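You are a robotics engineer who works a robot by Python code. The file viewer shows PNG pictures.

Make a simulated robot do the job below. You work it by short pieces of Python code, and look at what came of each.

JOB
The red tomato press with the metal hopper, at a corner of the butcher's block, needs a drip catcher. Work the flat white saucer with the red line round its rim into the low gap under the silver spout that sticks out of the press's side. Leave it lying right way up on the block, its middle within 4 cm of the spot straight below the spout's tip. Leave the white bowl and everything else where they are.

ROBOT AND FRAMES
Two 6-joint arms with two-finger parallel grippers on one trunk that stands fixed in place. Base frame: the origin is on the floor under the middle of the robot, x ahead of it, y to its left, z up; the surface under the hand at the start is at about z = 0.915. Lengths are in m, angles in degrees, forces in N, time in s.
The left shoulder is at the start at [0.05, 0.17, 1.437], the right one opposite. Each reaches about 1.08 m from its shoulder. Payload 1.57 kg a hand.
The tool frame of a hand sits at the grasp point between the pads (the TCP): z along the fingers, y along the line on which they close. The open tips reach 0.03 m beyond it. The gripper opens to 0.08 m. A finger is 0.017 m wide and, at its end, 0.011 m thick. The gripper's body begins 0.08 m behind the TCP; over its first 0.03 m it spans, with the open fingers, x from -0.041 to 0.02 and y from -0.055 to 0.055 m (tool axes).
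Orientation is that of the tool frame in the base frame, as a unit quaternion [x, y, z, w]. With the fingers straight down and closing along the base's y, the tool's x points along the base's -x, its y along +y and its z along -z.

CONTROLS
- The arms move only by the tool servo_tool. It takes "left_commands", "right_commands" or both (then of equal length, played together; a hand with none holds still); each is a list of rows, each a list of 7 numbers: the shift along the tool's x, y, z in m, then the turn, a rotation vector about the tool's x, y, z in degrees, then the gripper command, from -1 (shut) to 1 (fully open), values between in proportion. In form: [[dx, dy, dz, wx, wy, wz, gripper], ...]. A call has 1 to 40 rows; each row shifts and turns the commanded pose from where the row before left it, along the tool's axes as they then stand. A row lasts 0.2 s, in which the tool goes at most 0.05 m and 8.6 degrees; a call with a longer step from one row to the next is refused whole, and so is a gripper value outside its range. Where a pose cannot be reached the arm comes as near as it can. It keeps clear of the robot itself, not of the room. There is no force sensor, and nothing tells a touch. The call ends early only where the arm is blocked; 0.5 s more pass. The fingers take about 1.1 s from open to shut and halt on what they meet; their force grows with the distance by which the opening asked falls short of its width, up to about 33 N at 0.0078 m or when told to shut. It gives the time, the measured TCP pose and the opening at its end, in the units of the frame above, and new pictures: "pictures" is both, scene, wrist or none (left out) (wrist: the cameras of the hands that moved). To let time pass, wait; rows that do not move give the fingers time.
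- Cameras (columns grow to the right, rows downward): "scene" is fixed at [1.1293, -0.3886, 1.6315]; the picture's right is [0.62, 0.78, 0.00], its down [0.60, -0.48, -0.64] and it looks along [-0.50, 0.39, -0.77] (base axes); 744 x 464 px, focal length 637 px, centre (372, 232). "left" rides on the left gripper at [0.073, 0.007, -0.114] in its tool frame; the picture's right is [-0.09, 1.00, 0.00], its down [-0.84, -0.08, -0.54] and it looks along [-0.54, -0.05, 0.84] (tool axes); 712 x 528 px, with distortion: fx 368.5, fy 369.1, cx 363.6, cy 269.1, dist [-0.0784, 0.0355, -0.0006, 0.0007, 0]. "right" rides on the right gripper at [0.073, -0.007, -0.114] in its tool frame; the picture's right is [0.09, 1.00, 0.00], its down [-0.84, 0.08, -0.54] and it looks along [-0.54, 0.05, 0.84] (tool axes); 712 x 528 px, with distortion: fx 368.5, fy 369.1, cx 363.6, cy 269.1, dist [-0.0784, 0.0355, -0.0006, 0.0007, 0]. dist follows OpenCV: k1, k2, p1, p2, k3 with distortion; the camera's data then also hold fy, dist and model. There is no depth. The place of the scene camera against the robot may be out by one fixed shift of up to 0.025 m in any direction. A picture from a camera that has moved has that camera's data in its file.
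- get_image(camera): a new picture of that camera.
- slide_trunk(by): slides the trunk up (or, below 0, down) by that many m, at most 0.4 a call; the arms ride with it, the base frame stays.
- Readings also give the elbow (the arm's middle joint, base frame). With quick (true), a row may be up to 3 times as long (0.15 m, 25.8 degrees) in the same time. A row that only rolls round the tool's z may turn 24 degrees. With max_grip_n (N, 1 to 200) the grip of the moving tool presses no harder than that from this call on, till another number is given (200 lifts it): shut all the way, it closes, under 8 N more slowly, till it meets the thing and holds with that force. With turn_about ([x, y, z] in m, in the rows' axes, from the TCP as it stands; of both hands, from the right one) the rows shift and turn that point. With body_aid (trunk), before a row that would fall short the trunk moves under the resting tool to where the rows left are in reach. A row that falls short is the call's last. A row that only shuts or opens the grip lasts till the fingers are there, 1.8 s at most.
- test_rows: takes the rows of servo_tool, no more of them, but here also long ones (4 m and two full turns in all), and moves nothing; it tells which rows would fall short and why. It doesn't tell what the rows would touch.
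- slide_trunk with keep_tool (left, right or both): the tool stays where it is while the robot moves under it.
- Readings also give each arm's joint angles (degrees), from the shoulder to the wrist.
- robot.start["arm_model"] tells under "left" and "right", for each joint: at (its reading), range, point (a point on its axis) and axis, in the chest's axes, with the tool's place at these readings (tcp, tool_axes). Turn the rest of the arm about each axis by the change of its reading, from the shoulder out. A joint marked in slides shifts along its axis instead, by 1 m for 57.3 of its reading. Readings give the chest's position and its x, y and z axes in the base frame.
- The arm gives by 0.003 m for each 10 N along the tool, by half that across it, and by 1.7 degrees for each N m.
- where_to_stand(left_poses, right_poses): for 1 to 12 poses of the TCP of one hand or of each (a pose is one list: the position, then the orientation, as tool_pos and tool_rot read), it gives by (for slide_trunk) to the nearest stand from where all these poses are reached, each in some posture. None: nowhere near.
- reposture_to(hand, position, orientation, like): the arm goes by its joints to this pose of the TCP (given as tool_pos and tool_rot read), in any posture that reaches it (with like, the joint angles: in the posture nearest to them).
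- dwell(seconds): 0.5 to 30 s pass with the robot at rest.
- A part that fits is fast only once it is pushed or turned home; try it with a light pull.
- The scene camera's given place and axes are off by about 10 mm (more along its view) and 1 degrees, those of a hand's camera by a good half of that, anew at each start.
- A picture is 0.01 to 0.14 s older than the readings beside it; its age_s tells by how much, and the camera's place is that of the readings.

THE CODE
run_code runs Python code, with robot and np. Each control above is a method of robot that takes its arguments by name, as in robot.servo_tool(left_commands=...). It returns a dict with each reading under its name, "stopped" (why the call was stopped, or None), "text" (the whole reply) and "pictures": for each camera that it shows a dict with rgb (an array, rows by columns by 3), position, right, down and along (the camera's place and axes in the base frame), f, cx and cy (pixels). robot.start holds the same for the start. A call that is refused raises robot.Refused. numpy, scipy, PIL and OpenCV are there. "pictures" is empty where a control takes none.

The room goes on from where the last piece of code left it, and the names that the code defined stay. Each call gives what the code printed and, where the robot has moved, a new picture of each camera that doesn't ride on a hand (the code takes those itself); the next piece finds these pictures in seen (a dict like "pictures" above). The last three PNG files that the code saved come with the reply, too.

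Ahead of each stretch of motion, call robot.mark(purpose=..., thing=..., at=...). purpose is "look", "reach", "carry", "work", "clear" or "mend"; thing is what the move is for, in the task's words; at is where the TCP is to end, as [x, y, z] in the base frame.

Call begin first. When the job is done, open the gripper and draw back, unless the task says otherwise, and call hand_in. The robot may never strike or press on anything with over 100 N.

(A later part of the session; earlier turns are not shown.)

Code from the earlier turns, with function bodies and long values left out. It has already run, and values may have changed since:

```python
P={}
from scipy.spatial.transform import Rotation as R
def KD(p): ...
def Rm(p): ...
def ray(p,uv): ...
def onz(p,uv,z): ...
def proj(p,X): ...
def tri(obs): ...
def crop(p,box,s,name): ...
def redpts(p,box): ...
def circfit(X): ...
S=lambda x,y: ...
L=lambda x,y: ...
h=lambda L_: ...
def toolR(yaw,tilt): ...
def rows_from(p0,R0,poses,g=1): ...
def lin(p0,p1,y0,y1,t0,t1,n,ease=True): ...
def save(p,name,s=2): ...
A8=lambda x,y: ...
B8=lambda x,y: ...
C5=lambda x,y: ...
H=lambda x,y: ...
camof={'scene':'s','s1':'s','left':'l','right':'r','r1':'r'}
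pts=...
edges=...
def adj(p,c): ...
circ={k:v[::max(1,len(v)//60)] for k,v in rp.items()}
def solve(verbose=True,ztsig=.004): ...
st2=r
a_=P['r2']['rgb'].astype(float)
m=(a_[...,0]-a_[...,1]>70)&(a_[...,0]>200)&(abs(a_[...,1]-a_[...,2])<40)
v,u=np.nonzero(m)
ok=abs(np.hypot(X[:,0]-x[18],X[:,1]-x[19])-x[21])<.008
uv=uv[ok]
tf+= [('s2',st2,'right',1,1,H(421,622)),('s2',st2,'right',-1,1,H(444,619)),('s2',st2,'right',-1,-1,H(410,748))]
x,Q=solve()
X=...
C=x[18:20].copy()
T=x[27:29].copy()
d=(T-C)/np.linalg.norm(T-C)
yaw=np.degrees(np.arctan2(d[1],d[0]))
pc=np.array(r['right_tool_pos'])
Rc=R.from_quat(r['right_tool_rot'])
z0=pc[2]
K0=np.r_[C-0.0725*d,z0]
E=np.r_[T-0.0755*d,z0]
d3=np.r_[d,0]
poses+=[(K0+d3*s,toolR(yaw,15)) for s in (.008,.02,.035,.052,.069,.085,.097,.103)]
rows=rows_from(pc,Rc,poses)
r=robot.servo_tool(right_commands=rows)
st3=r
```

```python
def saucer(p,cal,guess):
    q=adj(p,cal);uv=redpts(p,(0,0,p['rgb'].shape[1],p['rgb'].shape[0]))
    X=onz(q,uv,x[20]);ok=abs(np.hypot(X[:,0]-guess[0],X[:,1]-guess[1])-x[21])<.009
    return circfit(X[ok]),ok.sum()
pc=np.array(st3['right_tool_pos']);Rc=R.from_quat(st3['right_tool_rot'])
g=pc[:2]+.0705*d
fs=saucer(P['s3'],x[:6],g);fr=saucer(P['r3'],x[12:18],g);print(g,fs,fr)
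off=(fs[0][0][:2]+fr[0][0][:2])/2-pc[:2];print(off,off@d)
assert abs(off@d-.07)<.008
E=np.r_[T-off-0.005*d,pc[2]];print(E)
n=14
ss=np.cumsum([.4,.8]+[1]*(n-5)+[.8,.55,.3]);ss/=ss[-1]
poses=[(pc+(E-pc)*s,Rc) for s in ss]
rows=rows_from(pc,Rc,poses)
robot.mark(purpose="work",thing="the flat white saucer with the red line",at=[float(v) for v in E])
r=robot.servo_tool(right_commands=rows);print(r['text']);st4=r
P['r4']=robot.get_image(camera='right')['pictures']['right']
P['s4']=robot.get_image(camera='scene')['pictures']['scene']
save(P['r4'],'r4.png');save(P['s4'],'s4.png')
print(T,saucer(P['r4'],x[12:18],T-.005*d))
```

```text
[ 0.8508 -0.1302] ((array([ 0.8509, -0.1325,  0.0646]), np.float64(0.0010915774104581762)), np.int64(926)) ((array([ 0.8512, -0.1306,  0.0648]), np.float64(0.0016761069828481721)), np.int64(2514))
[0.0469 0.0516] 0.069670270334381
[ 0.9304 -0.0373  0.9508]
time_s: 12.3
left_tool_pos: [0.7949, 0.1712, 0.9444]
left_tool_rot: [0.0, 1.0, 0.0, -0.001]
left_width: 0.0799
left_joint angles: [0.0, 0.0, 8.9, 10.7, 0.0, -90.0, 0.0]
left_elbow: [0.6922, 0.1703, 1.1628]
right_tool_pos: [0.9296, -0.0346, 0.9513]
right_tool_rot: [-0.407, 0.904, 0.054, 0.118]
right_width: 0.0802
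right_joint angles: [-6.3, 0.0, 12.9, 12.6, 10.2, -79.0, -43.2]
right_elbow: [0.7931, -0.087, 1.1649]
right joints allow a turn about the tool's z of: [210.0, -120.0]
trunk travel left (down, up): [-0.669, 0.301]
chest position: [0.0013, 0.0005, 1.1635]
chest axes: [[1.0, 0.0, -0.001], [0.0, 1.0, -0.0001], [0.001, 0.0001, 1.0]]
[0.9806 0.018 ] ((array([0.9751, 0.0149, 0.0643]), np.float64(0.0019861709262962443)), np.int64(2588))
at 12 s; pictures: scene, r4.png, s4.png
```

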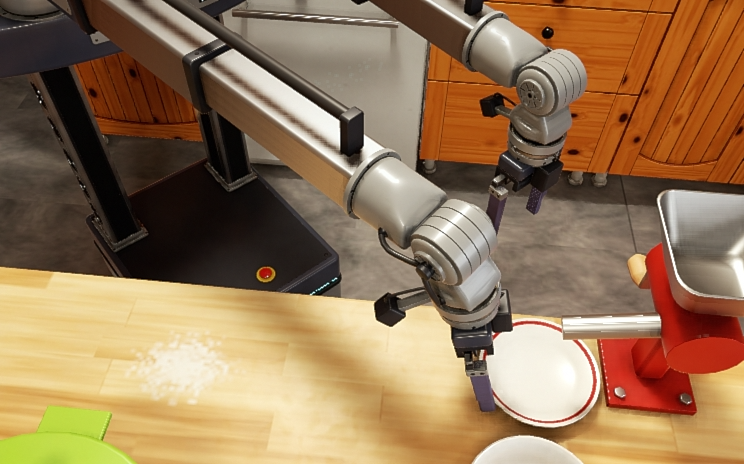

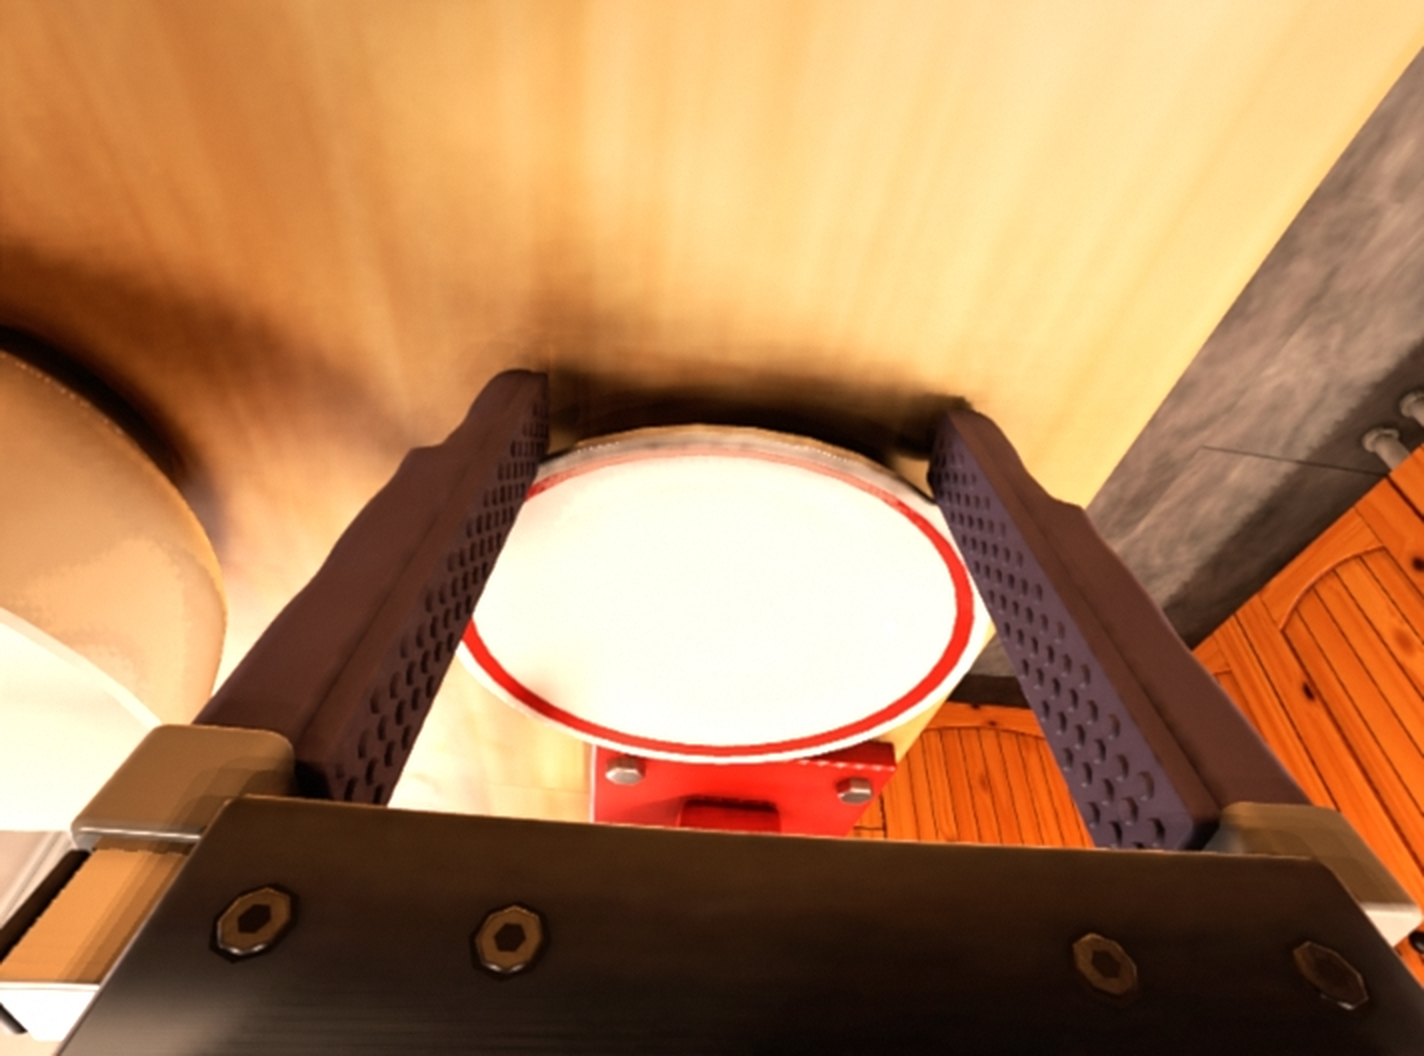

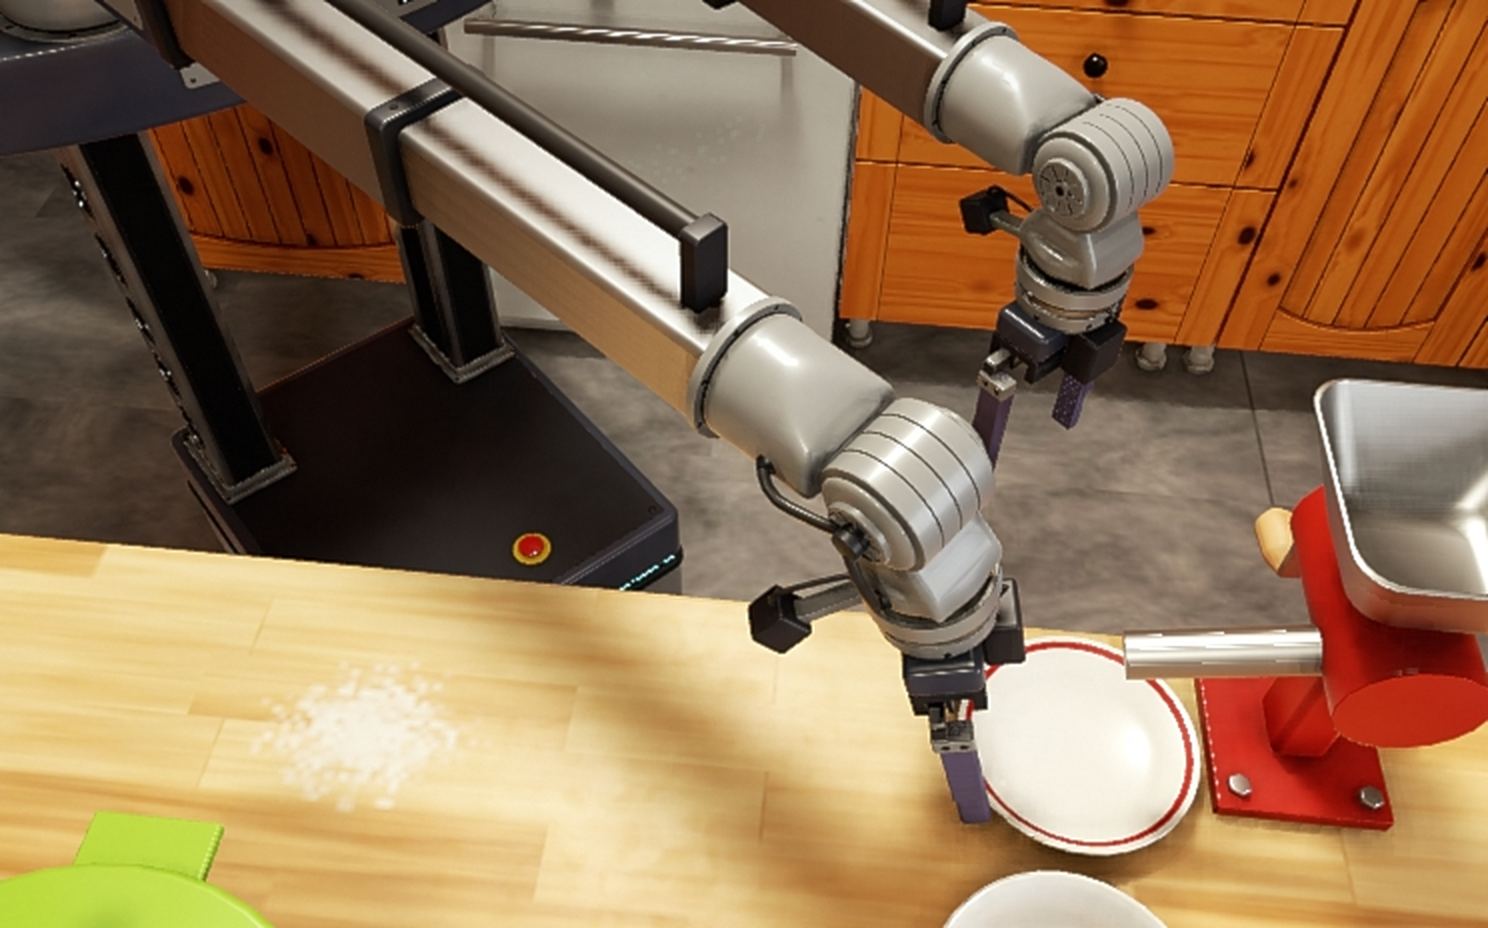

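```python
pc=np.array(st4['right_tool_pos']);Rc=R.from_quat(st4['right_tool_rot'])
B=pc-0.09*d3
robot.mark(purpose="clear",thing="the flat white saucer with the red line",at=[float(B[0]),float(B[1]),float(B[2]+.15)])
r=robot.servo_tool(right_commands=rows_from(pc,Rc,[(pc-s*d3,Rc) for s in (.01,.03,.055,.078,.09)]))
print(r['stopped'])
r=robot.slide_trunk(by=0.15);print(r['text'])
P['r5']=robot.get_image(camera='right')['pictures']['right']
P['s5']=robot.get_image(camera='scene')['pictures']['scene']
save(P['r5'],'r5.png');save(P['s5'],'s5.png')
for k,c in (('r5',x[12:18]),('s5',x[:6])):
    f=saucer(P[k],c,T-.005*d);print(k,f,np.linalg.norm(f[0][0][:2]-T))
```

```text
None
time_s: 15.9
left_tool_pos: [0.7937, 0.1698, 1.0914]
left_tool_rot: [0.0, 1.0, 0.0, -0.001]
left_width: 0.0799
left_joint angles: [0.0, 0.0, 8.9, 10.7, 0.0, -90.0, 0.0]
left_elbow: [0.6952, 0.1672, 1.3128]
right_tool_pos: [0.8699, -0.1042, 1.0998]
right_tool_rot: [-0.407, 0.904, 0.054, 0.118]
right_width: 0.0802
right_joint angles: [-1.8, 0.0, 11.1, 10.8, 11.0, -79.8, -47.8]
right_elbow: [0.7311, -0.1483, 1.3136]
trunk travel left (down, up): [-0.819, 0.151]
chest position: [0.0014, 0.0003, 1.3133]
chest axes: [[1.0, 0.0, -0.001], [0.0, 1.0, 0.0], [0.001, 0.0, 1.0]]
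r5 ((array([0.976 , 0.0154, 0.0644]), np.float64(0.0020140424604991928)), np.int64(828)) 0.005326073844733104
s5 ((array([0.9777, 0.0152, 0.0647]), np.float64(0.0010959912375348678)), np.int64(849)) 0.00403986669024691
at 16 s; pictures: scene, r5.png, s5.png
```

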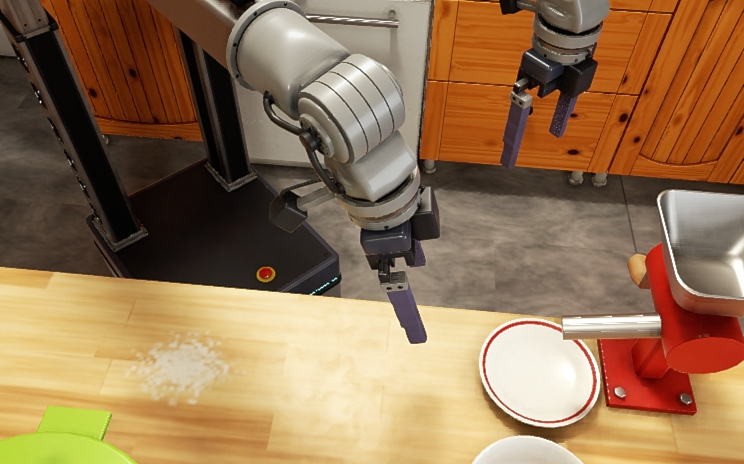

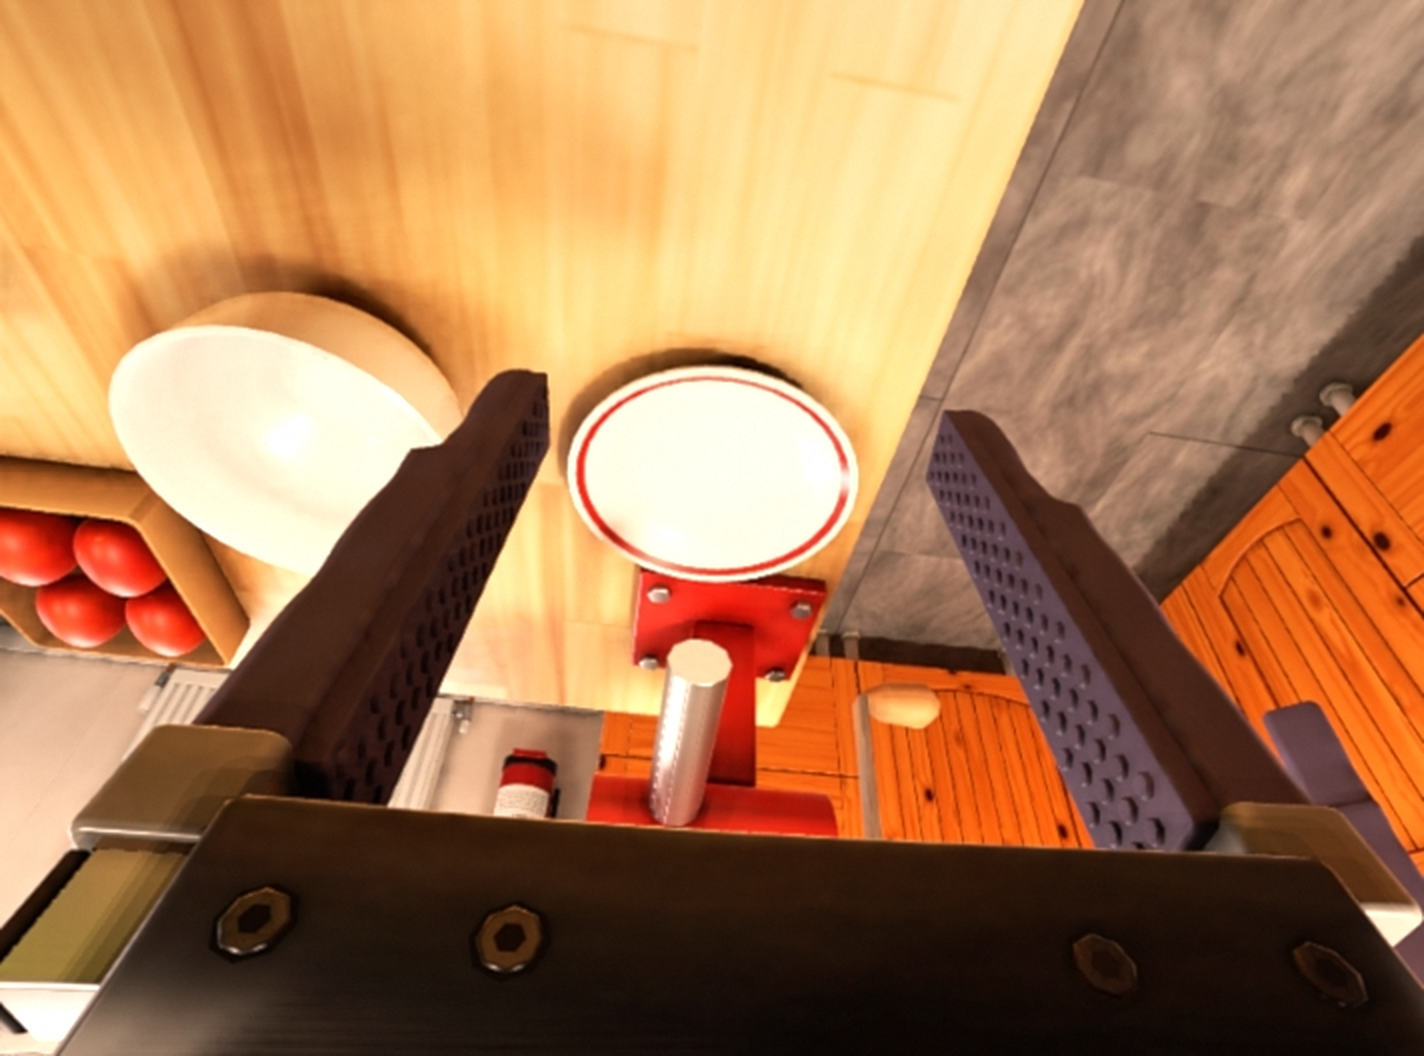

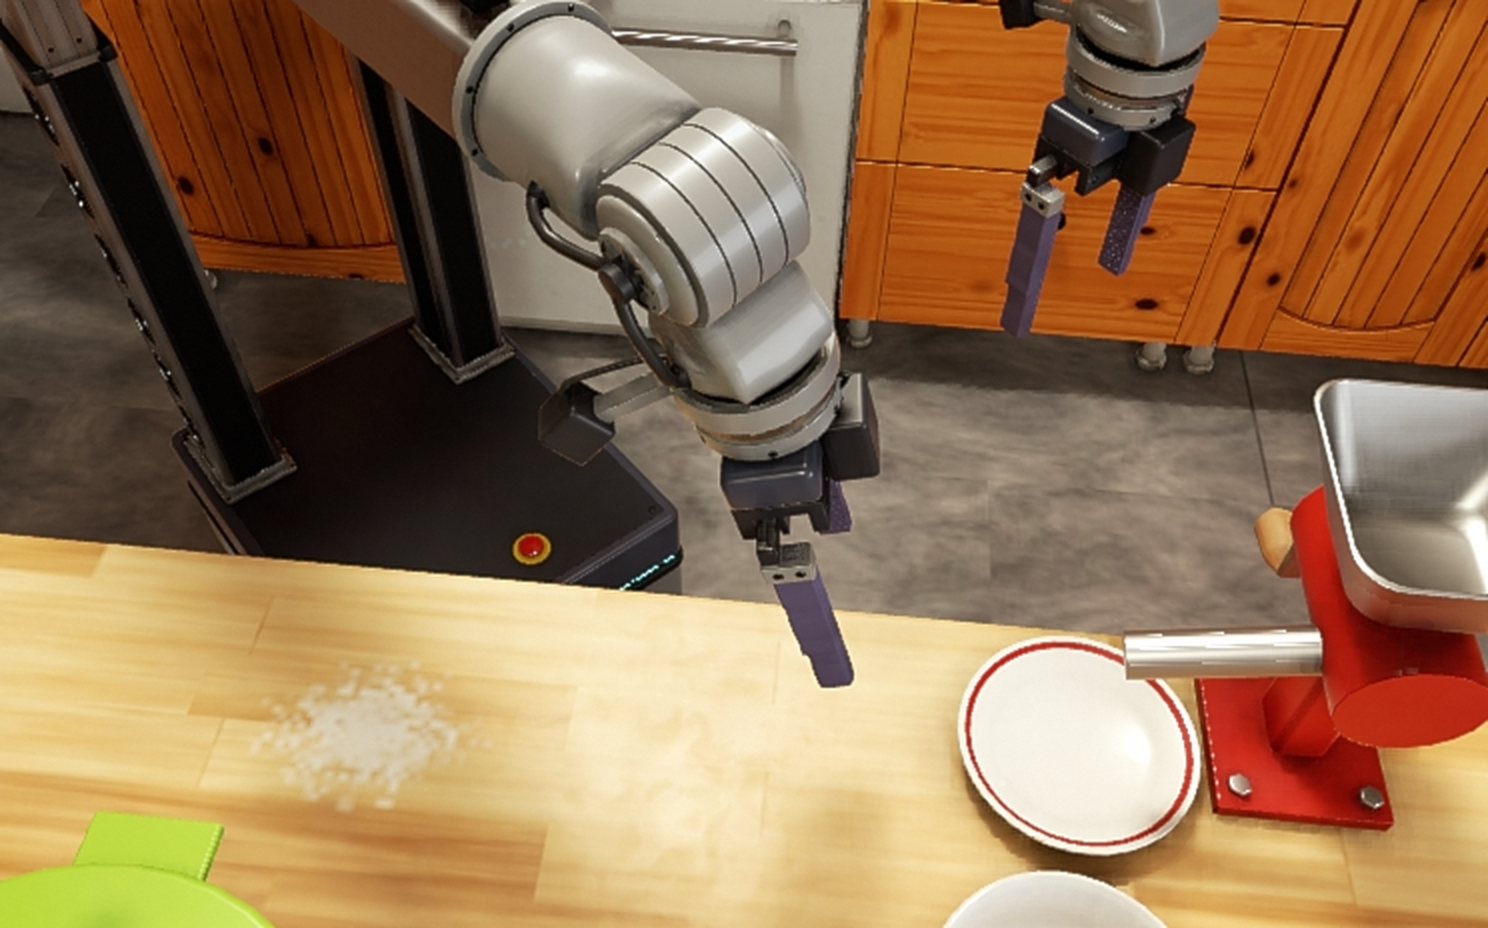

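```python
t,e=tri([(adj(P['r5'],x[12:18]),np.array(H(699,662))),(adj(P['s5'],x[:6]),np.array(H(1125,656)))]);print(t,e,np.linalg.norm(t[:2]-[.9768,.0153]))
```

```text
[0.9805 0.018  1.0312] [array([-0.1, -0.1]), array([ 0.1, -0.1])] 0.004572450930671287
at 16 s; pictures: none, as the robot has not moved
```

Request:
hand_in()

```text
Handed in.
```

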